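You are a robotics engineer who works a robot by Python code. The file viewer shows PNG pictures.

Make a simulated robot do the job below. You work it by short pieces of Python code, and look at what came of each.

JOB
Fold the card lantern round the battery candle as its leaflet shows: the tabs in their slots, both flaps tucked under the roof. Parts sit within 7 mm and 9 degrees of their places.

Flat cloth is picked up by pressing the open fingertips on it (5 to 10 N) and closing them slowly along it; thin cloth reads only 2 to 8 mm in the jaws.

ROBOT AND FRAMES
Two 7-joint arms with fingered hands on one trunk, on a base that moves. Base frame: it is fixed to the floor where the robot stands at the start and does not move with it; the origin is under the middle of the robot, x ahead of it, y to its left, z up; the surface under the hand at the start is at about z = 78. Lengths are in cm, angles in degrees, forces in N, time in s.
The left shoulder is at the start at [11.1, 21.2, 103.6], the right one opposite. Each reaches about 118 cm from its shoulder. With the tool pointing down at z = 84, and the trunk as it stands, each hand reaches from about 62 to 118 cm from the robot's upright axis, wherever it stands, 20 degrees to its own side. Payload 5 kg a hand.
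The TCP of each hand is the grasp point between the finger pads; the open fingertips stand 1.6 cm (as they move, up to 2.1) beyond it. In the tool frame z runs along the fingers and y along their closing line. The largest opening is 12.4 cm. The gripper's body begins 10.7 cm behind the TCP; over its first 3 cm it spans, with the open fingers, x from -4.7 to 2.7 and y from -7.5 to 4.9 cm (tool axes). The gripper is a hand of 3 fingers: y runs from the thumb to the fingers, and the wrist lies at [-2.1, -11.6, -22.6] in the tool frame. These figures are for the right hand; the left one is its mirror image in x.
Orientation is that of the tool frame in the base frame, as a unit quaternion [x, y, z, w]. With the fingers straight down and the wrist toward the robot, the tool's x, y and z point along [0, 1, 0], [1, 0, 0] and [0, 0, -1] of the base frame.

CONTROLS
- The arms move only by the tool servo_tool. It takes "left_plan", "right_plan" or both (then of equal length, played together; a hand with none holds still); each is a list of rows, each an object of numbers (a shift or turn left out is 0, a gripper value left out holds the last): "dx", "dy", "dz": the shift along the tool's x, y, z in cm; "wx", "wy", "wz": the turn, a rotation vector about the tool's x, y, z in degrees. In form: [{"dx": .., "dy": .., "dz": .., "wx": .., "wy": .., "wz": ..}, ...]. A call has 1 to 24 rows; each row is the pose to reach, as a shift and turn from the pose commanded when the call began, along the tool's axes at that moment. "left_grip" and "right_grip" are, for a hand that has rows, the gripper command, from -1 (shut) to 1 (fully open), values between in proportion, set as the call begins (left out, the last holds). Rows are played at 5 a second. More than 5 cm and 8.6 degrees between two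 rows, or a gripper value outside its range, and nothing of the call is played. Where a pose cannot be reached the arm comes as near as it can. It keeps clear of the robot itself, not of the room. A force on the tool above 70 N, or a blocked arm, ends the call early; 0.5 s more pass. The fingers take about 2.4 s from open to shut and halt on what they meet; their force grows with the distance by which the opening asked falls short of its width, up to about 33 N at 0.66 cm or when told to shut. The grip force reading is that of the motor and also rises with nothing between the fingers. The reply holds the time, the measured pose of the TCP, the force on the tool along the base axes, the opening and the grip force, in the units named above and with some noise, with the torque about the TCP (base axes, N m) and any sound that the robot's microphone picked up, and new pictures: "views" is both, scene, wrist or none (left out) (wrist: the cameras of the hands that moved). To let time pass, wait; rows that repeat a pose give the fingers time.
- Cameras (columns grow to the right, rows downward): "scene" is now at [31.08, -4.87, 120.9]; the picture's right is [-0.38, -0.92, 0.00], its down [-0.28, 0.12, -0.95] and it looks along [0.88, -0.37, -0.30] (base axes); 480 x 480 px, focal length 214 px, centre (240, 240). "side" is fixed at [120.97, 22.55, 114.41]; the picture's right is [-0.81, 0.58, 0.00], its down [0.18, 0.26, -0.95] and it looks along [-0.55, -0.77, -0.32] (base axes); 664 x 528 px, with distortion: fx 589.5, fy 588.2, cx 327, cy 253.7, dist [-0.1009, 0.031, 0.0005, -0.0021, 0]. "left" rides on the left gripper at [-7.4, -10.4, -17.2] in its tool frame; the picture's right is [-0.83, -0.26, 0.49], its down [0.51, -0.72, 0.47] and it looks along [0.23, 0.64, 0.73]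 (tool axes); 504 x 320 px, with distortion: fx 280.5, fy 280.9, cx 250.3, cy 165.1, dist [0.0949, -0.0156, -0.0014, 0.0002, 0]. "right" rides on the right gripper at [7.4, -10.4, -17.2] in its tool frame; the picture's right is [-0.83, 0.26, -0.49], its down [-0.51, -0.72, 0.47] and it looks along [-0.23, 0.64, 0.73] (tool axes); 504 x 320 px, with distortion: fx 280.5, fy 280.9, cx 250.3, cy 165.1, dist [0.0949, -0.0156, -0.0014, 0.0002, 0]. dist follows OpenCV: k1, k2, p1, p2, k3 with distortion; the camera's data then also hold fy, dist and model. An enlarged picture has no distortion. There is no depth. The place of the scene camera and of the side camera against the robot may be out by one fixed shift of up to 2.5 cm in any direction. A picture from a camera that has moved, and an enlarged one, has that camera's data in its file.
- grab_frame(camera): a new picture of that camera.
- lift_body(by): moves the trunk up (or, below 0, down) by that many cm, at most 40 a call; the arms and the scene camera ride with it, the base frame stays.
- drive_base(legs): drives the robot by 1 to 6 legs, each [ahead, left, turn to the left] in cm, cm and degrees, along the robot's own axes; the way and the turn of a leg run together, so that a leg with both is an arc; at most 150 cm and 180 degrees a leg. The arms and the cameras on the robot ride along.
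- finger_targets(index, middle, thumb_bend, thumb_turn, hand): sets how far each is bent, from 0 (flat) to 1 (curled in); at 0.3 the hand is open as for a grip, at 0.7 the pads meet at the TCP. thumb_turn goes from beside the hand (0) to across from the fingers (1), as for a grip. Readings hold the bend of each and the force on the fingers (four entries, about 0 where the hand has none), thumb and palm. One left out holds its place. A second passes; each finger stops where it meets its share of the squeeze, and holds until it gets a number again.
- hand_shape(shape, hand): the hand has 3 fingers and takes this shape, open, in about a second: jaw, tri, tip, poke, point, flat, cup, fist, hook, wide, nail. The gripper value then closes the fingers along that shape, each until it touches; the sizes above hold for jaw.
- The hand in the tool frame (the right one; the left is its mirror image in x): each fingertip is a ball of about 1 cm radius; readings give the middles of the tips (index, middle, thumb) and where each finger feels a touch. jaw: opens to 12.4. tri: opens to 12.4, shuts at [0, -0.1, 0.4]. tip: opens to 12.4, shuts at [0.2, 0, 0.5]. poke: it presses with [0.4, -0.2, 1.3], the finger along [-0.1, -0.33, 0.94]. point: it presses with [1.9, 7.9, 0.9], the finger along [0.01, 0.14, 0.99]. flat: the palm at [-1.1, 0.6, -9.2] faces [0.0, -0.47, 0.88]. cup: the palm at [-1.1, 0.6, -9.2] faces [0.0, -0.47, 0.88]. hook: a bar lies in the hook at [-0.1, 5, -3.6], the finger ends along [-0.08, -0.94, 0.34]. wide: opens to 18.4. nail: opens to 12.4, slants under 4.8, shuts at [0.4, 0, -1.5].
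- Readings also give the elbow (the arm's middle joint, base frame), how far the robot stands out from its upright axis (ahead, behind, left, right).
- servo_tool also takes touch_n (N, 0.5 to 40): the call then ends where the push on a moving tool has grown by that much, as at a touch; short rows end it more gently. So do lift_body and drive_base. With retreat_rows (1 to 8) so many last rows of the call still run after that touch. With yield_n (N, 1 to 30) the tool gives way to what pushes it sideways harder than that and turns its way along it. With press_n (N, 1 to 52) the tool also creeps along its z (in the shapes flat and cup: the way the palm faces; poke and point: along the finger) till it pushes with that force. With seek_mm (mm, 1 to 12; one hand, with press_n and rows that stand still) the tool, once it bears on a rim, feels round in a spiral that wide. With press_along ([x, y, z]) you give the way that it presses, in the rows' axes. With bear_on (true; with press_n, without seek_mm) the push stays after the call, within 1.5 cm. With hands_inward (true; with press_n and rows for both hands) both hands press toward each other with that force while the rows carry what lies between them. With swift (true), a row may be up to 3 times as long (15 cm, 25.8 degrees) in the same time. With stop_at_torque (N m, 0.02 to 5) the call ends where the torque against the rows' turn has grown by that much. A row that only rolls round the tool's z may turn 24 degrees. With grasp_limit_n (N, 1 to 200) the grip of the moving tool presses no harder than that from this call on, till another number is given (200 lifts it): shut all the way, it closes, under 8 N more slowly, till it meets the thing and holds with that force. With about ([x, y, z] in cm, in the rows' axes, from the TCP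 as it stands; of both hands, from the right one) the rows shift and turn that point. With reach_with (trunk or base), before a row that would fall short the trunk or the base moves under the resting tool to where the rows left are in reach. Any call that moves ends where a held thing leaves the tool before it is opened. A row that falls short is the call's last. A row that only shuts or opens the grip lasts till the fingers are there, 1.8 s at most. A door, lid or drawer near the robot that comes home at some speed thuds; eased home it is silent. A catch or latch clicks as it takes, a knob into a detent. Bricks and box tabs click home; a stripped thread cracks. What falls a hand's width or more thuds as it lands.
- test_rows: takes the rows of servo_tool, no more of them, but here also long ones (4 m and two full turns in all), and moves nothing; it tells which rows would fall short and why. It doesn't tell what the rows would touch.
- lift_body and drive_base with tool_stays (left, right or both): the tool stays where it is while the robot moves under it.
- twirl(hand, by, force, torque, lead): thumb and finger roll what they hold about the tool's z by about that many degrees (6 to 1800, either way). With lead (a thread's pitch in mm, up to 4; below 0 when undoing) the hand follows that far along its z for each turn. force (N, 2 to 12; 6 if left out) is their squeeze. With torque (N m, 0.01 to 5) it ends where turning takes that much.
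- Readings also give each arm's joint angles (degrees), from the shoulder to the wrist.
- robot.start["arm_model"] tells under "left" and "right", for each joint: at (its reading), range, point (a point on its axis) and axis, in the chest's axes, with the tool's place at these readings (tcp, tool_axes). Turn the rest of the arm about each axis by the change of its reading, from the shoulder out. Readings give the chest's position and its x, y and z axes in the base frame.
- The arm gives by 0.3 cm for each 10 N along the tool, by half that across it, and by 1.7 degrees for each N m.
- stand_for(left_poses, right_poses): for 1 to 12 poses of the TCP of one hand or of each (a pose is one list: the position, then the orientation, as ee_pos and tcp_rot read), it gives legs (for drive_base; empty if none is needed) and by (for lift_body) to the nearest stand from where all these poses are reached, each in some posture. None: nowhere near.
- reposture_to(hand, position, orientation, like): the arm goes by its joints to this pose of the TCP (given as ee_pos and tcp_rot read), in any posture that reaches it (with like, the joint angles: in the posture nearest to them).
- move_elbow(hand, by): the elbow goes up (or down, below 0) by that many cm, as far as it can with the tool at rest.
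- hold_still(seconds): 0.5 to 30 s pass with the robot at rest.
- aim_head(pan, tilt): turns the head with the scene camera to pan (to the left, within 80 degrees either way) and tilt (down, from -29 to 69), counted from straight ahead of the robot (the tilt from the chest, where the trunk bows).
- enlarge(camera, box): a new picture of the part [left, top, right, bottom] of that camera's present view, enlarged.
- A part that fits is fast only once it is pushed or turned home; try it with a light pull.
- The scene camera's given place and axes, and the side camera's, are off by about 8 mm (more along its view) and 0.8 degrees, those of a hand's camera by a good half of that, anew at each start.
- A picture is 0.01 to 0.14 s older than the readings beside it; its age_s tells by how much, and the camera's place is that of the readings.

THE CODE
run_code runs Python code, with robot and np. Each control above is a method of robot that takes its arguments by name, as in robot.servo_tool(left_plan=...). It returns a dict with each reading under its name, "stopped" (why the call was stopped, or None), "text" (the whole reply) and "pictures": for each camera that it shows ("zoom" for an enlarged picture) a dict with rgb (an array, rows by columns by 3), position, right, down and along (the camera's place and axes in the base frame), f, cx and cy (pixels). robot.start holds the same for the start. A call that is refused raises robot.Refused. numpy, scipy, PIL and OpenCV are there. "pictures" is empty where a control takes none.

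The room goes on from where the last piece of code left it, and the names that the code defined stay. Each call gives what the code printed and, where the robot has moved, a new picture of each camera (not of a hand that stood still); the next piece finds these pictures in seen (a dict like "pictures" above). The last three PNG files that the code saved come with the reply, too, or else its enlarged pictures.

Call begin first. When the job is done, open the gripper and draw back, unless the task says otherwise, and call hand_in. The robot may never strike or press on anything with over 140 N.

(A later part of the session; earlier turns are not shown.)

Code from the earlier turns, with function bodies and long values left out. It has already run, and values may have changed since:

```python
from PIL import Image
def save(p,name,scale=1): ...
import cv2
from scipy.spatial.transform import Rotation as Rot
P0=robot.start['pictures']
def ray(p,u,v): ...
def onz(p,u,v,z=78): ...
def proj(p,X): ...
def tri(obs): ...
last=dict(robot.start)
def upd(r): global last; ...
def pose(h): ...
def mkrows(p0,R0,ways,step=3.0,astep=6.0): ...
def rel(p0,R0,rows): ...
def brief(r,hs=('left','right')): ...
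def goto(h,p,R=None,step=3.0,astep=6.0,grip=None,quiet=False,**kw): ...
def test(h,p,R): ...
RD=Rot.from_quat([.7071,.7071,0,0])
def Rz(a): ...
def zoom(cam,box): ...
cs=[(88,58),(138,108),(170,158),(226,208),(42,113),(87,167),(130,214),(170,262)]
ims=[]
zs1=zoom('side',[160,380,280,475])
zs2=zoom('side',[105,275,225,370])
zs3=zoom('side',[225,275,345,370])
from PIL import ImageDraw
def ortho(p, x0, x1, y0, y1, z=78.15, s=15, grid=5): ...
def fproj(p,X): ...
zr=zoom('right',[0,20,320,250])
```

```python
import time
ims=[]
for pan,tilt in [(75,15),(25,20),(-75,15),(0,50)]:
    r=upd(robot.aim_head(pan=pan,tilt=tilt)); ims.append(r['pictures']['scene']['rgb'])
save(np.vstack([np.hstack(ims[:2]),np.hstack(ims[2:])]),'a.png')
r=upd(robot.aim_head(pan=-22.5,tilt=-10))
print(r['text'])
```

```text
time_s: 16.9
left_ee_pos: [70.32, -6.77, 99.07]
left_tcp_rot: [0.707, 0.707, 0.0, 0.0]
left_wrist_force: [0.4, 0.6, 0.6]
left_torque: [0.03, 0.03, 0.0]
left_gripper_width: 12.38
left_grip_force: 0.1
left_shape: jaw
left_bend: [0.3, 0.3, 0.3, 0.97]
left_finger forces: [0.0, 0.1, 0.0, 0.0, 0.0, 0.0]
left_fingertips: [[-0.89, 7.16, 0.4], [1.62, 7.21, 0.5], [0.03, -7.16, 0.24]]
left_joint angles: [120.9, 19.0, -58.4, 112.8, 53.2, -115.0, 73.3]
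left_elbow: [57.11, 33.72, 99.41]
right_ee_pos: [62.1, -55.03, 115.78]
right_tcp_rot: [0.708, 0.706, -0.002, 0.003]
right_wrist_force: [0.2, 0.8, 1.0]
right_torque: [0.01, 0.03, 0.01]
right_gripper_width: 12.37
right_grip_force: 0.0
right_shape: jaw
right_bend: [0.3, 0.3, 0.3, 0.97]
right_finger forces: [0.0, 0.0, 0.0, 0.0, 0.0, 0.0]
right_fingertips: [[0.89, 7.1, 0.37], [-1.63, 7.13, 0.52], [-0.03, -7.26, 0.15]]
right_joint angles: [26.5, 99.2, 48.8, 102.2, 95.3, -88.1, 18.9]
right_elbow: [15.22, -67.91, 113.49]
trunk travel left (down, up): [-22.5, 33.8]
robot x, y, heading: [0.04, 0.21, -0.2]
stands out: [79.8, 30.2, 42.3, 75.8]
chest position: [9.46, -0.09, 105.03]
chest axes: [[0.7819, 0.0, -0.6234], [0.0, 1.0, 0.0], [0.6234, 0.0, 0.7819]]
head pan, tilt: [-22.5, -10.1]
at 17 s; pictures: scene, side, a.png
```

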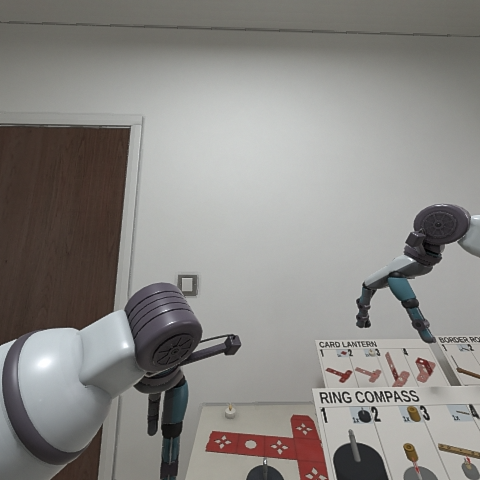

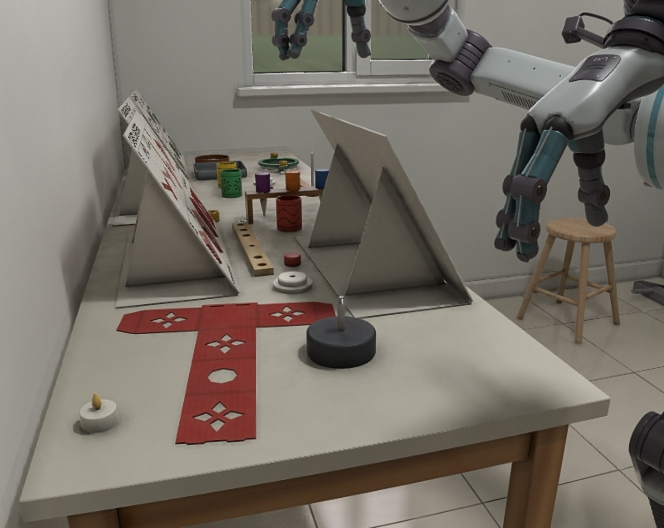

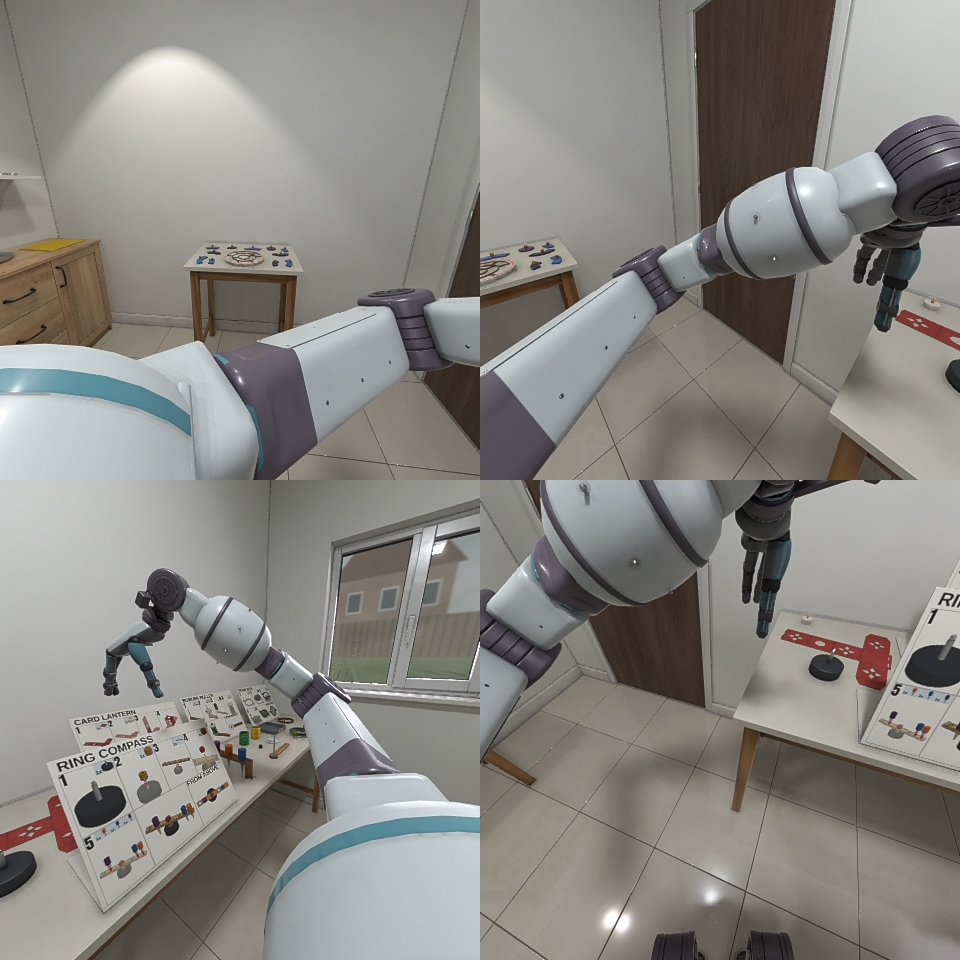

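```python
from scipy.optimize import least_squares
AM=robot.start['arm_model']
def rotm(a,t):
    K=np.array([[0,-a[2],a[1]],[a[2],0,-a[0]],[-a[1],a[0],0]]);return np.eye(3)+np.sin(t)*K+(1-np.cos(t))*K@K
_M={h:dict(at=np.array(AM[h]['at']),pt=np.array(AM[h]['point']),ax=np.array(AM[h]['axis'])/np.linalg.norm(AM[h]['axis'],axis=1)[:,None],tcp=np.array(AM[h]['tcp']),R=Rot.from_matrix(np.array(AM[h]['tool_axes']).T).as_matrix(),rng=np.array(AM[h]['range'])) for h in('left','right')}
def chest_now(): return np.array(last['chest position'],float),Rot.from_matrix(np.array(last['chest axes']).T).as_matrix()
def fk(h,q,ch=None):
    m=_M[h]; t,R=ch if ch is not None else chest_now()
    pts=[];axs=[]
    for i in range(7):
        pts.append(R@m['pt'][i]+t);axs.append(R@m['ax'][i])
        Ri=rotm(m['ax'][i],np.radians(q[i]-m['at'][i]))
        t=t+R@(m['pt'][i]-Ri@m['pt'][i]);R=R@Ri
    return R@m['tcp']+t,R@m['R'],np.array(pts),np.array(axs)
def ik(h,p,R,q0,ch=None,it=60,marg=4,center=0.0):
    m=_M[h];q=np.array(q0,float);Rm=R.as_matrix();lo,hi=m['rng'][:,0]+marg,m['rng'][:,1]-marg
    if ch is None: ch=chest_now()
    q=np.clip(q,lo,hi)
    for k in range(it):
        pp,RR,pts,axs=fk(h,q,ch)
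        e=np.r_[p-pp,25*cv2.Rodrigues(Rm@RR.T)[0][:,0]]
        if np.linalg.norm(e)<0.02 and (center==0 or k>it*0.6):break
        J=np.vstack([np.cross(axs,pp-pts).T,25*axs.T])
        free=np.ones(7,bool)
        for _ in range(3):
            Jf=J*free;Ji=Jf.T@np.linalg.inv(Jf@Jf.T+np.eye(6)*(0.5+0.5*np.linalg.norm(e)))
            dq=np.degrees(Ji@e)
            if center and k<it*0.6:
                x=(q-(lo+hi)/2)/((hi-lo)/2); dq=dq-(np.eye(7)-Ji@Jf)@(x**5*center*free)
            bad=((q<=lo+1e-6)&(dq<0))|((q>=hi-1e-6)&(dq>0))
            if not (bad&free).any():break
            free&=~bad
        mx=np.abs(dq).max()
        if mx>20:dq*=20/mx
        q=np.clip(q+dq,lo,hi)
    pp,RR,pts,axs=fk(h,q,ch)
    return q,np.linalg.norm(np.r_[p-pp,25*cv2.Rodrigues(Rm@RR.T)[0][:,0]]),pts
for h in('left','right'):
    pp,RR,pts,axs=fk(h,last[h+'_joint angles']);print(pp,last[h+'_ee_pos'],pts[3],last[h+'_elbow']);print((pts-pp)@RR);print(axs[6]@RR)
r=upd(robot.aim_head(pan=0,tilt=45));p=r['pictures']['scene'];save(p,'a.png',2);pw=p
```

```text
[70.23 -6.74 98.96] [70.32, -6.77, 99.07] [57.09 33.77 99.48] [57.11, 33.72, 99.41]
[[ 19.48 -59.21  -4.73]
 [ 27.86 -59.2   -4.72]
 [ 32.52 -45.74  -2.93]
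 [ 40.51 -13.12  -0.47]
 [ 28.2  -10.19  -7.7 ]
 [  2.13 -11.58 -22.55]
 [  2.13  -8.27 -18.15]]
[ 0.  -0.6 -0.8]
[ 62.05 -55.08 115.79] [62.1, -55.03, 115.78] [ 15.49 -68.06 113.38] [15.22, -67.91, 113.49]
[[ 42.18 -51.15  11.54]
 [ 33.81 -51.13  11.61]
 [ 19.62 -50.62   9.47]
 [-13.05 -46.54   2.38]
 [-11.85 -34.85  -6.26]
 [ -2.14 -11.57 -22.55]
 [ -2.13  -8.26 -18.16]]
[-0.   0.6  0.8]
at 19 s; pictures: scene, side, a.png
```

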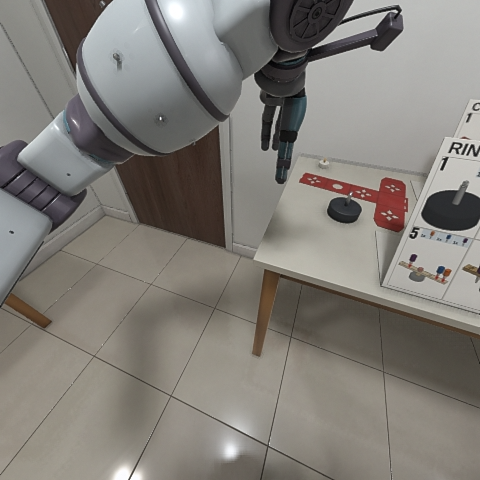

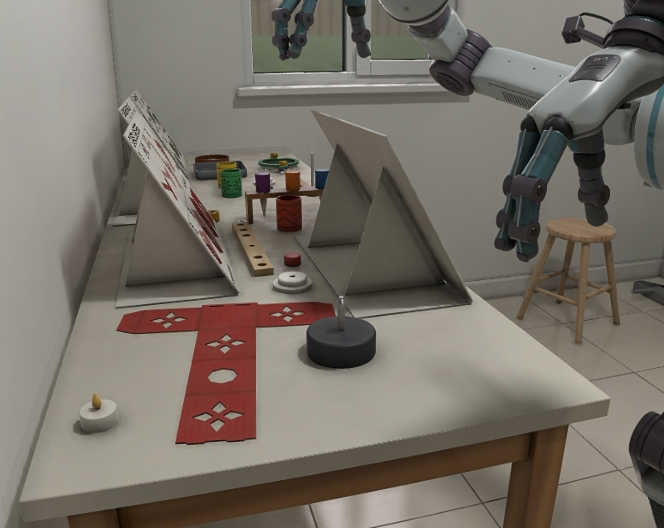

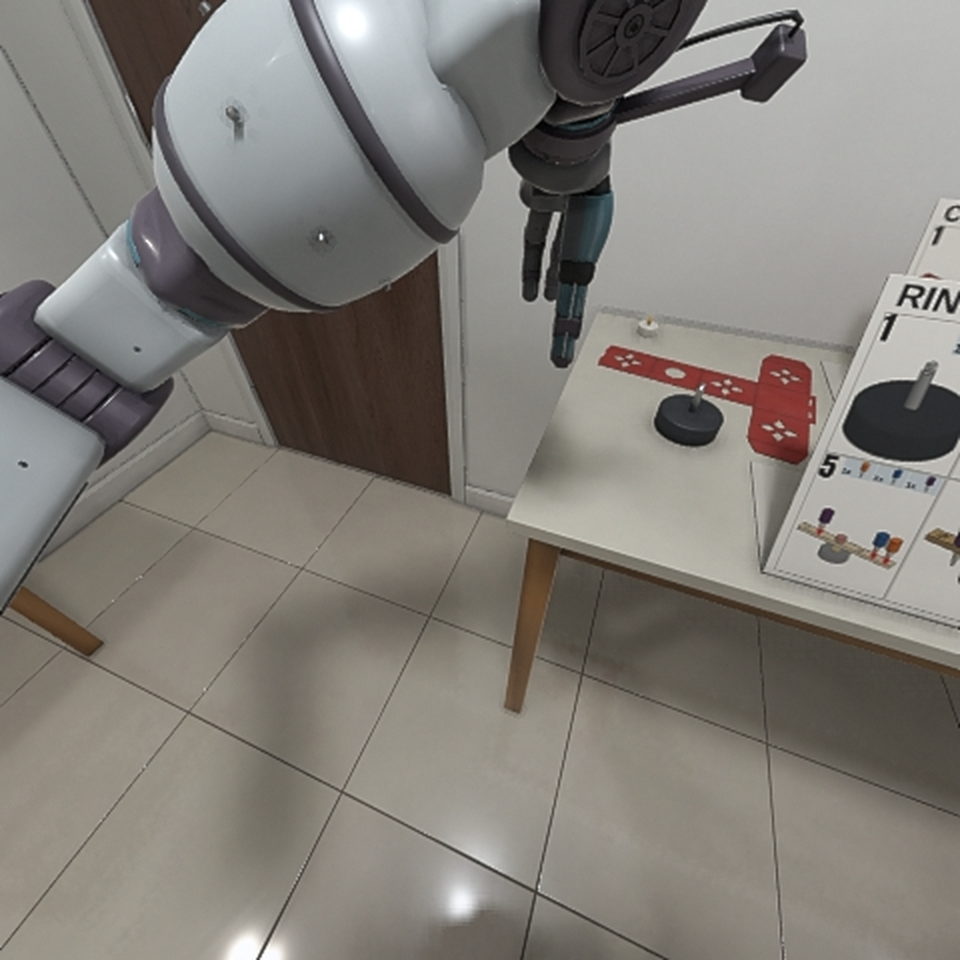

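```python
TA=-20.0
RT=Rz(TA)
def T2B(p): return RT.apply(np.array(p,float))
def B2T(p): return RT.inv().apply(np.array(p,float))
for n,(u,v,z) in dict(door1=(278,448,0),door2=(450,496,0),skirt=(500,516,0),corner=(207,432,0),leg=(512,712,0),otherleg=(92,655,0),tc=(507,518,78),tb=(598,314,78),tf=(955,665,78)).items():
    print(n,B2T(onz(pw,u/2,v/2,z)))
print(pw['position'])
print(robot.stand_for(left_poses=[[70,-15,80,.707,.707,0,0]])['text'])
```

```text
door1 [125.4  133.97   0.  ]
door2 [124.77  57.09  -0.  ]
skirt [121.94  36.88   0.  ]
corner [123.65 169.39   0.  ]
leg [62.94 14.48  0.  ]
otherleg [ 37.67 125.33   0.  ]
tc [58.53 18.04 78.  ]
tb [115.62  16.8   78.  ]
tf [ 56.02 -23.22  78.  ]
[ 29.9   -0.   115.45]
legs: []
by: 0.0
at 19 s; pictures: scene, side
```

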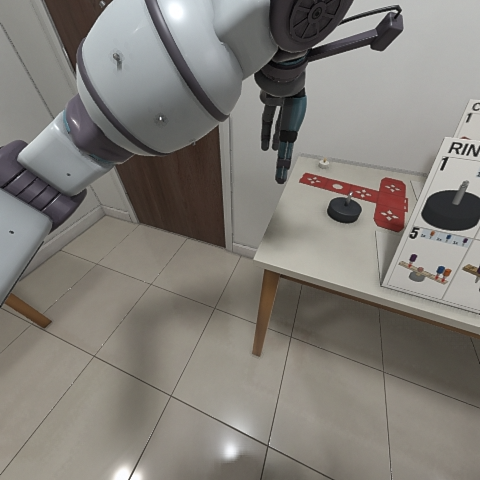

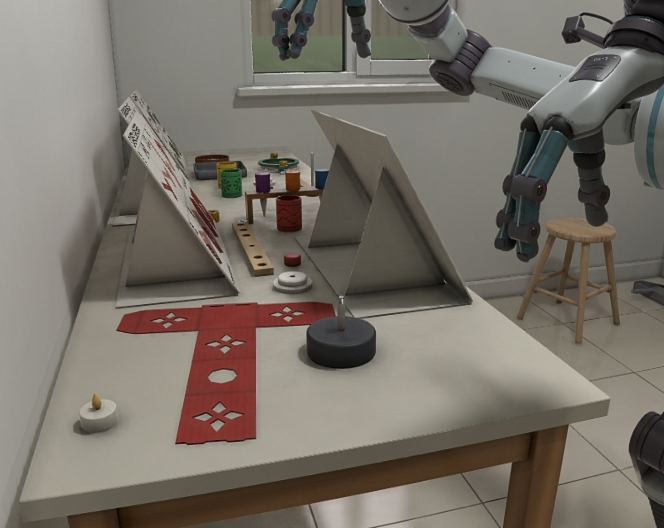

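```python
def pose(h): return B2T(last[h+'_ee_pos']),RT.inv()*Rot.from_quat(last[h+'_tcp_rot'])
def chest_now(): return B2T(last['chest position']),(RT.inv()*Rot.from_matrix(np.array(last['chest axes']).T)).as_matrix()
def robT():
    x,y,a=last['robot x, y, heading'];p=B2T([x,y,0]);return p[0],p[1],a-TA
def chest_at(u,v,a,dz=0):
    return np.array([u,v,0])+Rz(a).apply([9.5,0,104.9+dz]),(Rz(a)*Rot.from_euler('y',38.66,degrees=True)).as_matrix()
def picT(p):
    q=dict(p)
    for k in('position','right','down','along'): q[k]=B2T(p[k])
    return q
def RYZ(y,z):
    z=np.array(z,float);z/=np.linalg.norm(z);y=np.array(y,float);y=y-z*(y@z);y/=np.linalg.norm(y)
    return Rot.from_matrix(np.stack([np.cross(y,z),y,z],1))
def Rdown(yaw): return Rz(yaw)*RD
def Ru(a): return Rot.from_euler('x',a,degrees=True)
def Rv(a): return Rot.from_euler('y',a,degrees=True)
def brief(r,hs=('left','right')):
    for h in hs:
        p,R=pose(h);M=R.as_matrix()
        print(h,'T',p,'y',M[:,1],'z',M[:,2],'F',B2T(last[h+'_wrist_force']),'w',last[h+'_gripper_width'],'ff',last[h+'_finger forces'],'\n   q',last[h+'_joint angles'],'elb',B2T(last[h+'_elbow']))
    if r.get('stopped'): print('STOPPED',r['stopped'])
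    for l in r['text'].split('\n'):
        if ':' not in l or 'sound' in l or 'hear' in l or 'short' in l: print('  >',l)
def track(h,poses,ch,q0,show=True,center=3):
    q=np.array(q0,float);out=[]
    for p,R in poses:
        q,e,pts=ik(h,np.array(p,float),R,q,ch,center=center)
        out.append((q.copy(),e,pts))
        if show: print(np.round(p,1),'q',np.round(q),'err %.2f'%e,'elb',np.round(pts[3]),'wr',np.round(pts[5]))
    return out
ch=chest_at(30,60,-40)
track('left',[([115,6.3,90],Rdown(-60)),([115,6.3,79.5],Rdown(-60)),([97.7,-16.9,79.5],Rdown(-60)),([97.7,-5,79.5],Rdown(-90)),([105,15,79.5],Rdown(-90)),([105,7,79.5],Rdown(0)),([70,7,79.5],Rdown(0))],ch,last['left_joint angles']);
print()
def chain(th,s,vb=7.0,uu=65.):
    # hinge1 at v=vb+3.8; returns point at distance s along the front wall and total angle
    p=np.array([uu,vb+3.8,78.2]);a=0
    for L,t in zip([8.5,7.6,s],th):
        a+=t;p=p+L*np.array([0,np.cos(np.radians(a)),np.sin(np.radians(a))])
    return p,a
ths=[(0,0,0),(30,0,0),(60,0,0),(90,0,0),(90,15,15),(90,30,30),(90,45,45),(90,60,60),(90,75,75),(90,90,90)]
for st in [(-8,35,-30),(0,45,-35)]:
    ch=chest_at(*st)
    ps=[]
    for th in ths[::-1]:
        p,a=chain(th,3.0);ps.append((p,Ru(a-270)*RYZ([0,-1,0],[1,0,-0.25])))
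    track('right',ps,ch,[30,30,0,90,0,0,0]);print()
```

```text
[115.    6.3  90. ] q [119.  29. -59.  71.  62. -75.  16.] err 0.00 elb [98. 57. 98.] wr [111.  17. 113.]
[115.    6.3  79.5] q [112.  30. -61.  73.  59. -68.  17.] err 0.00 elb [98. 59. 93.] wr [111.  17. 102.]
[ 97.7 -16.9  79.5] q [118.   2. -68.  52.  51. -67.  28.] err 0.00 elb [87. 38. 96.] wr [ 94.  -6. 102.]
[97.7 -5.  79.5] q [113.  19. -64.  72.  70. -67.  -3.] err 0.00 elb [94. 49. 92.] wr [100.   7. 102.]
[105.   15.   79.5] q [107.  42. -59.  91.  78. -69.  -7.] err 0.00 elb [98. 69. 91.] wr [107.  27. 102.]
[105.    7.   79.5] q [ 117.   24.  -74.   85.   40. -103.   91.] err 0.00 elb [96. 53. 95.] wr [ 93.   9. 102.]
[70.   7.  79.5] q [ 141.    5. -103.  107.   75. -103.  140.] err 0.00 elb [ 89.  40. 113.] wr [ 58.   9. 102.]

[65.   3.2 83.7] q [ 54.  -8. -34. 117. -45. -69. 115.] err 0.00 elb [ 9. 11. 59.] wr [43. 15. 87.]
[65.   2.  86.1] q [ 59.   3. -42. 115. -58. -61. 110.] err 0.00 elb [ 7.  1. 60.] wr [43. 14. 83.]
[65.   1.6 89. ] q [ 64.  13. -47. 114. -70. -53. 104.] err 0.00 elb [ 6. -7. 62.] wr [43. 10. 81.]
[65.   2.4 92.1] q [ 71.  22. -53. 113. -80. -43.  97.] err 0.00 elb [  6. -15.  66.] wr [43.  6. 81.]
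[65.   4.4 94.8] q [ 79.  29. -58. 114. -86. -31.  87.] err 0.00 elb [  6. -22.  72.] wr [43.  2. 83.]
[65.   7.3 96.6] q [ 88.  34. -62. 115. -83. -16.  67.] err 0.00 elb [  7. -26.  78.] wr [43. -1. 88.]
[65.  10.8 97.3] q [116.  39. -88. 118. -59. -16.  38.] err 0.00 elb [ 11. -32.  95.] wr [43. -1. 94.]
[65.  20.4 94.7] q [ 140.   27. -110.  120.  -20.  -25.   -6.] err 0.00 elb [ 20. -27. 111.] wr [43.  9. 98.]
[65.  27.3 87.8] q [ 145.   13. -115.  119.   11.  -37.  -46.] err 0.00 elb [ 27. -18. 116.] wr [43. 19. 96.]
[65.  29.9 78.2] q [ 134.    4. -112.  115.   26.  -58.  -85.] err 0.00 elb [ 32. -13. 107.] wr [43. 27. 90.]

[65.   3.2 83.7] q [ 49.  -5. -26. 125. -33. -63. 104.] err 0.00 elb [10. 20. 58.] wr [43. 15. 87.]
[65.   2.  86.1] q [ 52.   6. -32. 123. -48. -51. 102.] err 0.00 elb [ 6. 11. 58.] wr [43. 14. 83.]
[65.   1.6 89. ] q [ 55.  14. -35. 120. -64. -38. 100.] err 0.00 elb [ 4.  4. 59.] wr [43. 10. 81.]
[65.   2.4 92.1] q [ 60.  23. -38. 118. -84. -26. 102.] err 0.00 elb [ 3. -3. 63.] wr [43.  6. 81.]
[65.   4.4 94.8] q [  72.   34.  -48.  118. -100.  -22.  105.] err 0.00 elb [  3. -13.  71.] wr [43.  2. 83.]
[65.   7.3 96.6] q [  90.   44.  -64.  119. -108.  -18.  100.] err 0.00 elb [  3. -21.  82.] wr [43. -1. 88.]
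[65.  10.8 97.3] q [ 108.   47.  -79.  121. -110.   -8.   88.] err 0.00 elb [  5. -25.  92.] wr [43. -1. 94.]
[65.  20.4 94.7] q [  95.   35.  -62.  127. -124.   30.   73.] err 0.00 elb [ 12. -19.  83.] wr [43.  9. 98.]
[65.  27.3 87.8] q [  96.   25.  -68.  129. -141.   54.   64.] err 0.00 elb [ 18. -15.  80.] wr [43. 19. 96.]
[65.  29.9 78.2] q [ 101.   20.  -85.  126. -157.   70.   57.] err 0.00 elb [ 23. -13.  82.] wr [43. 27. 90.]
at 19 s; pictures: none, as the robot has not moved
```

```python
def drive_to(u,v,a,**kw):
    u0,v0,a0=robT()
    legs=[]
    if abs(a-a0)>0.5: legs.append([0,0,float(a-a0)])
    d=Rz(-a).apply([u-u0,v-v0,0])
    if np.linalg.norm(d)>0.5: legs.append([float(d[0]),float(d[1]),0])
    r=upd(robot.drive_base(legs=legs,**kw));print(robT(),r['stopped']);return r
p,R=pose('left');goto('left',p+[0,0,8],R)
drive_to(5,55,19.8)
r=drive_to(30,60,-40)
brief(r)
r=upd(robot.aim_head(pan=0,tilt=0))
```

```text
left T [ 68.33  17.67 106.99] y [ 0.94  0.34 -0.  ] z [-0.  0. -1.] F [0.6  0.11 0.6 ] w 12.38 ff [0.0, 0.0, 0.0, 0.1, 0.0, 0.0] 
   q [138.1, 22.3, -67.8, 108.0, 68.3, -107.3, 77.3] elb [ 40.    53.03 112.59]
(np.float64(4.496445928006838), np.float64(55.18599798876985), 19.7) None
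(np.float64(30.135266605632022), np.float64(59.62254780372505), -39.9) None
left T [ 79.46   9.48 107.01] y [ 0.77 -0.64  0.  ] z [ 0.  0. -1.] F [-0.86 -0.85  0.2 ] w 12.38 ff [0.0, 0.0, 0.0, 0.0, 0.1, 0.0] 
   q [138.0, 22.3, -67.7, 108.0, 68.3, -107.3, 77.3] elb [ 96.26  51.45 112.66]
right T [ 42.01 -22.39 115.72] y [ 0.76 -0.65  0.  ] z [-0.   -0.01 -1.  ] F [-0.56 -0.21  0.2 ] w 12.37 ff [0.0, 0.0, 0.0, 0.0, 0.1, 0.0] 
   q [26.5, 99.2, 48.8, 102.1, 95.3, -88.1, 18.9] elb [ -1.83  -2.11 113.22]
at 31 s; pictures: scene, right, left, side
```

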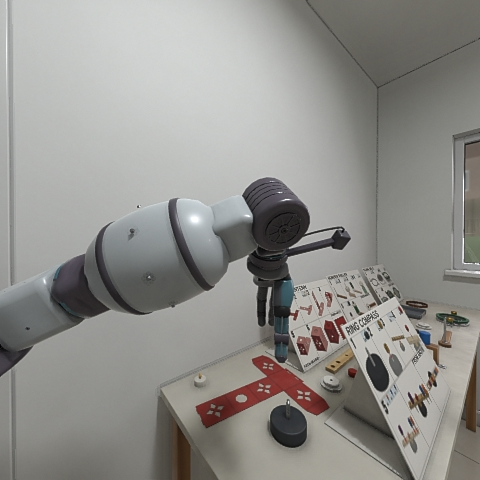

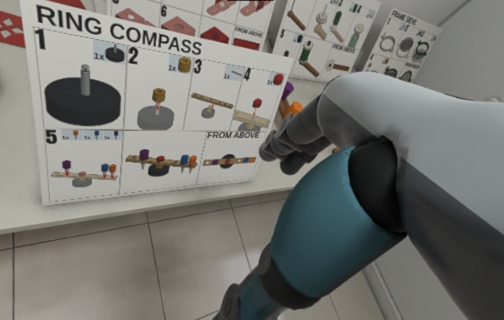

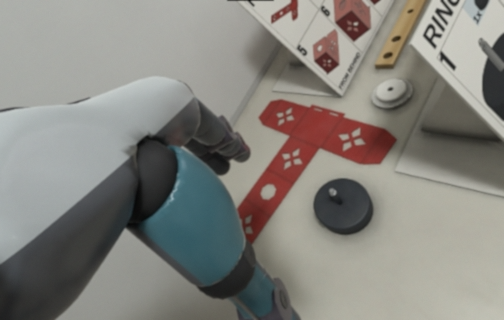

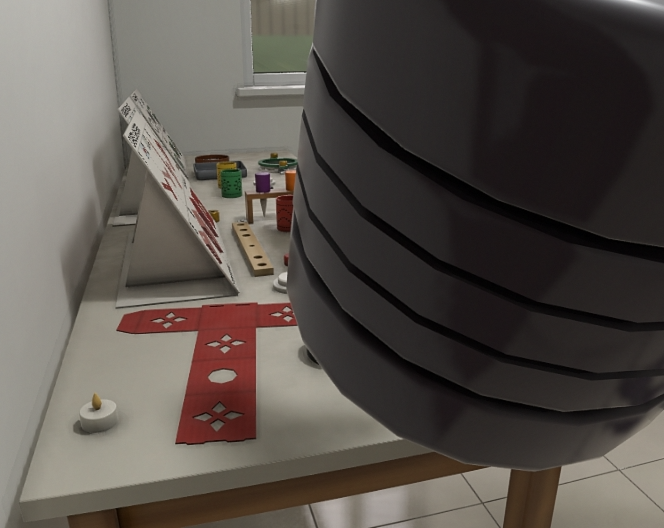

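```python
def snap(cam,box=None):
    r=robot.grab_frame(camera=cam) if box is None else robot.enlarge(camera=cam,box=[int(b) for b in box])
    upd(r)
    p=picT(r['pictures'][cam if box is None else 'zoom']);p['cam']=cam
    if cam in('left','right'): p['tool']=pose(cam)
    p['head']=tuple(last['head pan, tilt'])
    return p
cal=[]
cal.append(snap('left',[220,60,440,260]))
for P,yaw in [([92,14,97],-20),([100,5,95],-70),([103,-1,92],-90),([100,16,90],-60)]:
    r=goto('left',P,Rdown(yaw));robot.hold_still(seconds=0.5)
    cal.append(snap('left',[200,0,504,320]))
save(np.vstack([np.hstack([c['rgb'] for c in cal[1:3]]),np.hstack([c['rgb'] for c in cal[3:5]])]),'a.png')
print({k:v for k,v in cal[-1].items() if k!='rgb'})
```

```text
left T [92.01 13.93 96.88] y [ 0.94 -0.35 -0.  ] z [-0. -0. -1.] F [-0.95 -0.03  0.7 ] w 12.38 ff [0.0, 0.0, 0.0, 0.0, 0.1, 0.1] 
   q [136.1, 33.3, -80.1, 109.3, 63.3, -103.2, 89.4] elb [ 99.11  59.86 110.46]
left T [100.08   5.14  95.2 ] y [ 0.35 -0.94  0.01] z [ 0. -0. -1.] F [ 0.43 -0.59 -0.7 ] w 12.38 ff [0.1, 0.1, 0.0, 0.0, 0.1, 0.0] 
   q [131.8, 33.2, -77.4, 89.2, 75.4, -71.2, 27.7] elb [ 99.55  59.51 106.61]
left T [102.87  -1.25  91.87] y [-0.   -1.   -0.01] z [-0.    0.01 -1.  ] F [-0.68 -0.46  0.5 ] w 12.38 ff [0.0, 0.1, 0.0, 0.0, 0.1, 0.1] 
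   q [128.3, 24.6, -74.5, 69.9, 87.9, -67.9, -5.7] elb [ 97.86  52.79 103.97]
left T [100.12  16.05  89.82] y [ 0.5  -0.86  0.  ] z [ 0. -0. -1.] F [0.28 0.1  0.3 ] w 12.38 ff [0.1, 0.0, 0.1, 0.1, 0.0, 0.0] 
   q [127.1, 46.5, -77.7, 106.5, 68.0, -72.7, 41.8] elb [100.18  70.59 103.49]
{'position': array([ 88.43,  21.48, 106.97]), 'right': array([-0.85, -0.19, -0.49]), 'down': array([ 0.07,  0.88, -0.47]), 'along': array([ 0.53, -0.44, -0.73]), 'f': 288.5, 'cx': 244.3, 'cy': 163.9, 'age_s': 0.034, 'cam': 'left', 'tool': (array([100.12,  16.05,  89.82]), Rotation.from_matrix(array([[ 0.86,  0.5 ,  0.  ],
                            [ 0.5 , -0.86, -0.  ],
                            [-0.  ,  0.  , -1.  ]]))), 'head': (0.0, 0.1)}
at 41 s; pictures: scene, left, side, a.png
```

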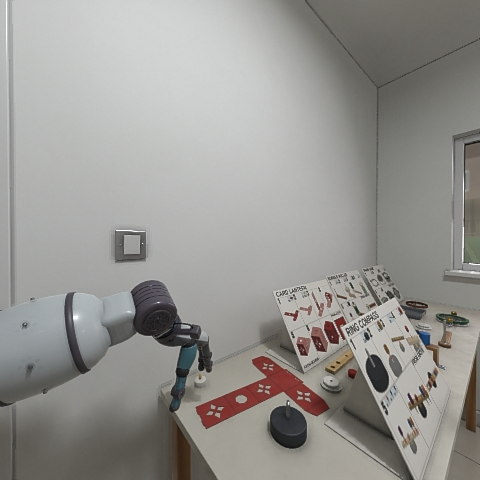

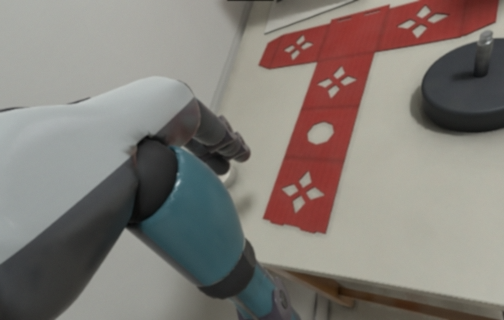

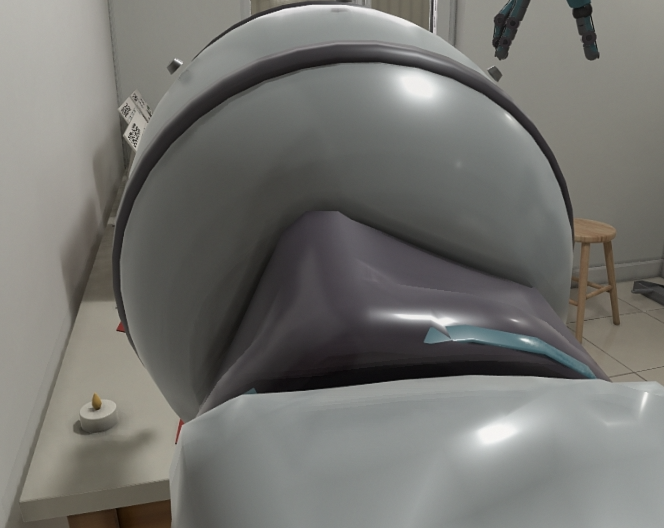

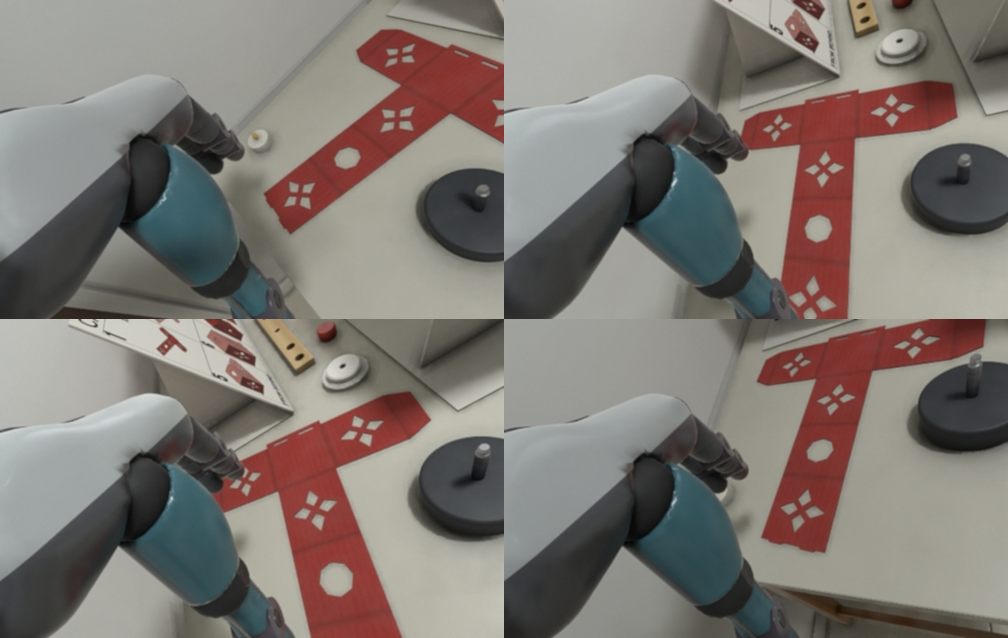

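```python
CAL={'left':np.zeros(6),'right':np.zeros(6),'side':np.zeros(6),'scene':np.zeros(6)}
def corr(p,c=None):
    c=CAL[p['cam']] if c is None else c
    M=np.stack([p['right'],p['down'],p['along']],1);M=Rot.from_matrix(M).as_matrix()
    q=dict(p);q['position']=p['position']+M@c[:3]
    if len(c)>6:q['position']=q['position']+c[6:9]
    M2=M@Rot.from_rotvec(np.radians(c[3:6])).as_matrix()
    q['right'],q['down'],q['along']=M2.T
    return q
def rays(p,uv):
    uv=np.atleast_2d(np.array(uv,float));fx=p['f'];fy=p.get('fy',fx)
    if p.get('dist') is not None:
        K=np.array([[fx,0,p['cx']],[0,fy,p['cy']],[0,0,1]]);xy=cv2.undistortPoints(uv[:,None],K,np.array(p['dist'],float))[:,0]
    else: xy=(uv-[p['cx'],p['cy']])/[fx,fy]
    return xy[:,:1]*p['right']+xy[:,1:]*p['down']+p['along']
def onzs(p,uv,z):
    d=rays(p,uv);return p['position']+d*((z-p['position'][2])/d[:,2])[:,None]
def redness(rgb):
    f=rgb.astype(float);return f[...,0]-(f[...,1]+f[...,2])/2
def holes(p,thr=None,up=4):
    rd=cv2.resize(redness(p['rgb']).astype(np.float32),None,fx=up,fy=up,interpolation=cv2.INTER_CUBIC)
    if thr is None: thr=0.5*np.median(rd[rd>35])+2
    cs,hi=cv2.findContours((rd>thr).astype(np.uint8),cv2.RETR_CCOMP,cv2.CHAIN_APPROX_NONE)
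    return [(c[:,0]+.5)/up-.5 for c,h in zip(cs,hi[0]) if h[3]>=0 and len(c)>10*up]
def cen(P):
    x,y=P[:,0],P[:,1];c=x*np.roll(y,-1)-np.roll(x,-1)*y;A=c.sum()/2
    return np.array([((x+np.roll(x,-1))*c).sum(),((y+np.roll(y,-1))*c).sum()])/(6*A),abs(A)
def tag(p,cam): q=picT(p);q['cam']=cam;return q
pics=cal+[tag(P0['side'],'side'),tag(zs1,'side'),tag(zs2,'side'),tag(zs3,'side'),tag(zr,'right'),tag(P0['right'],'right')]
for i,p in enumerate(pics):
    H=[cen(onzs(p,h,78.2)) for h in holes(p)]
    print(i,p['cam'],[(tuple(np.round(c,1).tolist()),round(float(a),1)) for c,a in H if a>5], len(H))
```

```text
0 left [((99.3, -0.2), 9.2)] 16
1 left [((99.8, -0.1), 9.2)] 15
2 left [((99.6, 0.1), 9.1)] 19
3 left [((99.6, -0.1), 9.1)] 14
4 left [((99.6, 0.3), 9.0)] 17
5 side [((101.4, -0.8), 8.9)] 17
6 side [] 4
7 side [] 6
8 side [] 6
9 right [((103.2, -32.3), 5.0), ((100.8, 0.3), 9.6)] 22
10 right [((105.0, -31.5), 5.7), ((101.1, 0.5), 9.4)] 20
at 41 s; pictures: none, as the robot has not moved
```

```python
H0=[cen(onzs(pics[2],h,78.2)) for h in holes(pics[2])]
ref=[c for c,a in H0 if 0.4<a]
for c,a in [cen(onzs(pics[4],h,78.2)) for h in holes(pics[4])]:
    if a>0.8 and min(np.linalg.norm(c-r_) for r_ in ref)>1.2: ref.append(c)
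ref=np.array(ref);print(len(ref))
shift={'left':[0,0],'side':[1.8,-0.9],'right':[1.3,0.3]}
obs=[]
for i,p in enumerate(pics):
    for h in holes(p):
        c,a=cen(onzs(p,h,78.2));d=np.linalg.norm(ref-(c-shift[p['cam']]),axis=1);j=d.argmin()
        if d[j]<0.9 and a>0.9:
            uv=fproj(p,[[c[0],c[1],78.2]])[0];obs.append((i,j,uv))
print(len(obs))
cams=['left','right','side']
def res(x):
    z=x[18];F=x[19:].reshape(-1,2);out=[]
    pc=[corr(p,x[6*cams.index(p['cam']):][:6]) for p in pics]
    for i,j,uv in obs: out+=list((onzs(pc[i],uv,z)[0,:2]-F[j])/0.04)
    sg=np.r_[[.4]*3,[.4]*3,[.4]*3,[.4]*3,[1.5]*3,[.6]*3]
    return np.r_[out,x[:18]/sg,(z-78.2)/0.5]
so=least_squares(res,np.r_[np.zeros(18),78.2,ref.ravel()],loss='soft_l1')
x=so.x;print(x[:19]);rr=so.fun[:2*len(obs)].reshape(-1,2)*0.04
for i in range(len(pics)):
    m=[k for k,o in enumerate(obs) if o[0]==i];print(i,len(m),rr[m].mean(0),rr[m].std(0))
print(np.sqrt(np.diag(np.linalg.inv(so.jac.T@so.jac)))[:21])
print(x[19:].reshape(-1,2))
```

```text
20
131
[-0.23  0.17 -0.85  0.06 -0.53 -0.15 -0.88  0.9   0.51  0.51  0.09  0.09  1.16 -0.49 -1.22 -0.52  0.57  0.6  78.2 ]
0 14 [-0.03 -0.01] [0.03 0.03]
1 13 [ 0.03 -0.01] [0.02 0.01]
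2 17 [0.02 0.09] [0.03 0.05]
3 11 [-0.02 -0.19] [0.02 0.08]
4 17 [-0.    0.01] [0.04 0.07]
5 15 [ 0.02 -0.05] [0.03 0.03]
6 4 [-0.02  0.04] [0.   0.01]
7 5 [-0.02  0.08] [0.01 0.01]
8 5 [-0.01  0.03] [0.01 0.02]
9 17 [-0.01 -0.04] [0.02 0.07]
10 13 [0.02 0.04] [0.03 0.04]
Traceback (most recent call last):
  File "code15", line 26, in <module>
    print(np.sqrt(np.diag(np.linalg.inv(so.jac.T@so.jac)))[:21])
                          ~~~~~~~~~~~~~^^^^^^^^^^^^^^^^^
numpy.linalg.LinAlgError: Singular matrix
at 41 s; pictures: none, as the robot has not moved
```

```python
upd(robot.aim_head(pan=5,tilt=35))
r=goto('left',[92,9,84],Rdown(-60),grip=-1)
upd(robot.hold_still(seconds=1.5));print(last['left_fingertips'],last['left_gripper_width'],last['left_grip_force'])
r=goto('left',[92,9,81],Rdown(-60))
r=goto('left',[92,9,78],Rdown(-60),step=0.15,touch_n=2)
print(r['text'])
z=snap('scene',[200,190,330,320]);save(z,'a.png',1.5)
z=snap('left',[200,120,380,300]);save(z,'b.png',2)
```

```text
left T [91.92  9.13 84.13] y [ 0.5  -0.87  0.  ] z [ 0.  0. -1.] F [ 0.14 -0.38 -1.2 ] w 8.58 ff [0.0, 0.0, 0.0, 0.0, 0.0, 0.0] 
   q [124.8, 36.9, -81.4, 107.5, 59.9, -73.5, 52.8] elb [ 99.96  62.45 101.46]
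[[-0.77, 2.8, 0.47], [1.48, 2.82, 0.44], [-0.06, -3.48, 0.35]] 4.13 0.1
left T [92.03  8.9  80.99] y [ 0.5  -0.86  0.  ] z [ 0.  0. -1.] F [-0.69 -0.15  0.2 ] w 1.06 ff [0.0, 0.1, 0.0, 0.0, 0.1, 0.0] 
   q [122.6, 36.8, -82.8, 107.3, 57.2, -71.7, 54.0] elb [99.75 62.57 99.98]
left T [92.08  9.04 79.59] y [ 0.5  -0.86  0.  ] z [ 0. -0. -1.] F [ 0.29 -0.21  0.6 ] w 0.0 ff [0.0, 0.1, 0.0, 0.0, 0.0, 0.0] 
   q [121.4, 36.9, -83.0, 107.3, 55.9, -71.1, 54.2] elb [99.7  62.78 98.97]
STOPPED stopped in row 12 (left hand): the force on the tool changed by as much as was asked; the commanded pose now lies on the row's line, as far along as the tool got
time_s: 48.7
left_ee_pos: [89.62, -23.0, 79.59]
left_tcp_rot: [0.996, 0.09, 0.002, 0.001]
left_wrist_force: [0.2, -0.3, 0.6]
left_torque: [-0.02, 0.01, -0.04]
left_gripper_width: 0.0
left_grip_force: 32.7
left_shape: jaw
left_bend: [0.71, 0.72, 0.71, 1.0]
left_finger forces: [0.0, 0.1, 0.0, 0.0, 0.0, 0.0]
left_fingertips: [[-0.95, 0.5, 0.53], [1.66, 0.15, 0.26], [0.12, -0.44, 0.19]]
left_joint angles: [121.4, 36.9, -83.0, 107.3, 55.9, -71.1, 54.2]
left_elbow: [115.16, 24.89, 98.97]
right_ee_pos: [31.95, -35.43, 115.72]
right_tcp_rot: [0.967, 0.256, -0.003, 0.002]
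right_wrist_force: [0.3, -0.2, -1.1]
right_torque: [0.03, -0.01, 0.0]
right_gripper_width: 12.37
right_grip_force: 0.1
right_shape: jaw
right_bend: [0.3, 0.3, 0.3, 0.97]
right_finger forces: [0.0, 0.0, 0.0, 0.1, 0.1, 0.0]
right_fingertips: [[0.89, 7.1, 0.37], [-1.63, 7.13, 0.52], [-0.03, -7.26, 0.15]]
right_joint angles: [25.7, 99.1, 49.7, 102.2, 95.1, -88.3, 18.9]
right_elbow: [-2.11, -1.34, 113.24]
left joints allow a turn about the tool's z of: [200.0, -130.0]
trunk travel left (down, up): [-22.7, 33.7]
robot x, y, heading: [48.94, 45.77, -60.2]
stands out: [86.0, 30.2, 54.9, 75.8]
chest position: [53.69, 37.65, 105.07]
chest axes: [[0.3889, -0.6782, -0.6235], [0.8675, 0.4975, 0.0], [0.3102, -0.5409, 0.7818]]
head pan, tilt: [4.9, 35.0]
stopped in row 12 (left hand): the force on the tool changed by as much as was asked; the commanded pose now lies on the row's line, as far along as the tool got
at 49 s; pictures: scene, left, side, a.png, b.png
```

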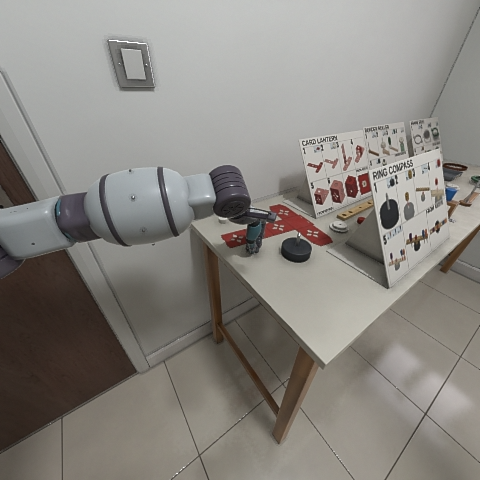

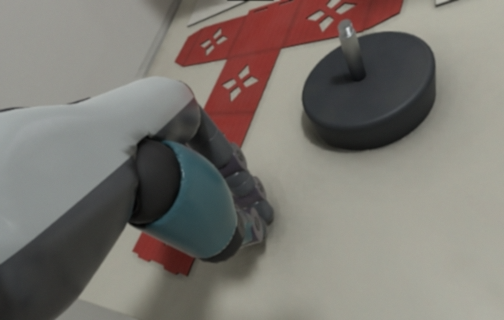

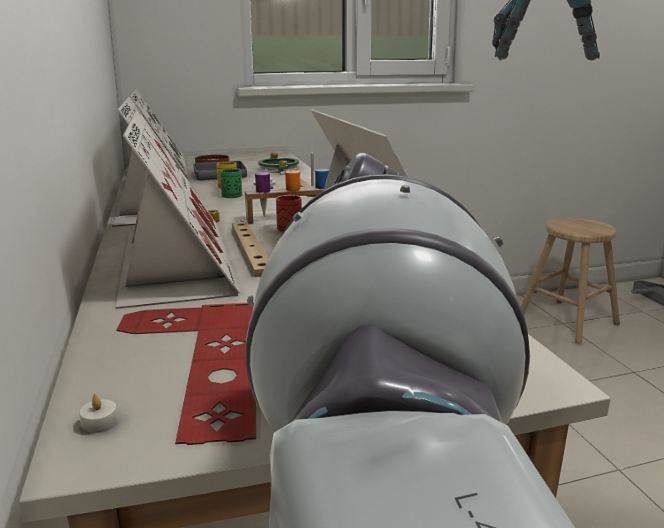

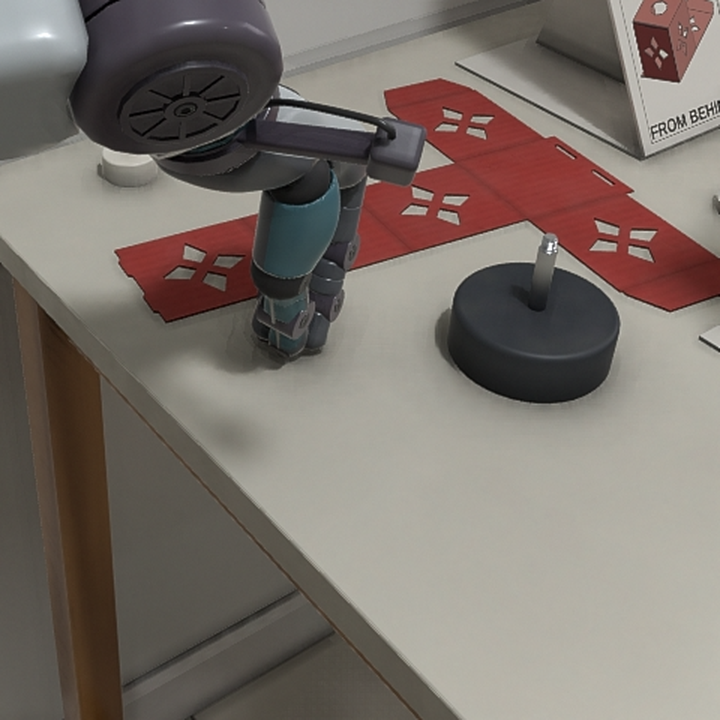

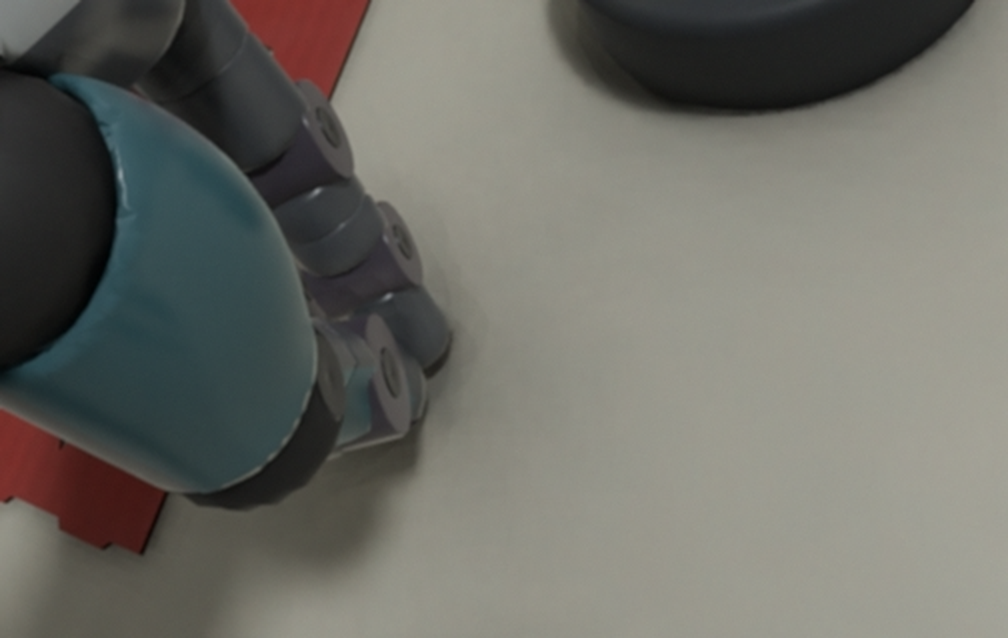

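```python
def nudge(h,d,n=3,**kw):
    p,R=pose(h);row=rel(p,R,[(p+np.array(d,float),R)])
    r=upd(robot.servo_tool(**{h+'_plan':row*n},**kw));return r
for i in range(4):
    r=nudge('left',[0,0,-0.1],n=5);print(pose('left')[0],r['left_wrist_force'],r['left_finger forces'],r['left_fingertips'])
    if r['left_wrist_force'][2]>5:break
print(r['text'][:900])
r=goto('left',[92,9,86],Rdown(-60),grip=0.2)
```

```text
[91.81  9.06 79.54] [0.2, -0.4, 2.2] [0.0, 0.1, 0.0, 0.0, 0.1, 0.0] [[-0.95, 0.5, 0.53], [1.66, 0.15, 0.26], [0.12, -0.44, 0.19]]
[91.81  9.05 79.53] [0.5, -0.4, 4.8] [0.0, 0.1, 0.0, 0.1, 0.0, 0.0] [[-0.95, 0.5, 0.53], [1.66, 0.15, 0.26], [0.15, -0.43, 0.23]]
[92.06  9.08 79.44] [0.1, 0.0, 4.3] [0.0, 0.0, 0.0, 0.0, 0.0, 0.1] [[-1.16, 0.27, 0.4], [1.66, 0.15, 0.26], [0.1, -0.43, 0.17]]
[91.93  8.93 79.46] [2.3, -0.8, 6.5] [0.0, 0.1, 0.0, 0.1, 0.0, 0.0] [[-0.85, 0.4, 0.44], [1.48, 0.17, 0.27], [0.24, -0.38, 0.3]]
time_s: 56.2
left_ee_pos: [89.44, -23.05, 79.46]
left_tcp_rot: [0.996, 0.087, -0.002, 0.001]
left_wrist_force: [2.3, -0.8, 6.5]
left_mean force: [-0.02, 0.16, 5.82]
left_torque: [-0.02, 0.07, 0.04]
left_gripper_width: 0.0
left_grip_force: 32.4
left_shape: jaw
left_bend: [0.71, 0.72, 0.72, 1.0]
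left_finger forces: [0.0, 0.1, 0.0, 0.1, 0.0, 0.0]
left_fingertips: [[-0.85, 0.4, 0.44], [1.48, 0.17, 0.27], [0.24, -0.38, 0.3]]
left_joint angles: [121.2, 36.9, -82.9, 107.3, 56.0, -70.8, 54.0]
left_elbow: [115.08, 25.01, 98.92]
right_ee_pos: [31.91, -35.39, 115.75]
right_tcp_rot: [0.967, 0.256, -0.003, 0.003]
right_wrist_force: [-0.3, -0.2, 0.1]
right_mean force: [0.1, -0.23, 0.03]
right_torque: [0.04, -0.02, 0.03]
right_gripper_width: 12.37
right_grip_force: 0.1
right_shape: jaw
right_bend: [0.3, 0.3, 0.3, 0.97]
right_finger forces: [0.1, 0.0, 0.0, 0.0, 0.0, 0.1]
right_fingertips: [[0.89, 7.1, 0
left T [92.22  9.06 85.69] y [ 0.5  -0.87  0.  ] z [ 0.  0. -1.] F [-0.04  0.41 -0.4 ] w 7.3 ff [0.1, 0.1, 0.1, 0.0, 0.1, 0.0] 
   q [125.3, 36.6, -80.3, 106.9, 61.1, -74.5, 52.2] elb [ 99.77  62.26 102.24]
at 57 s; pictures: scene, left, side
```

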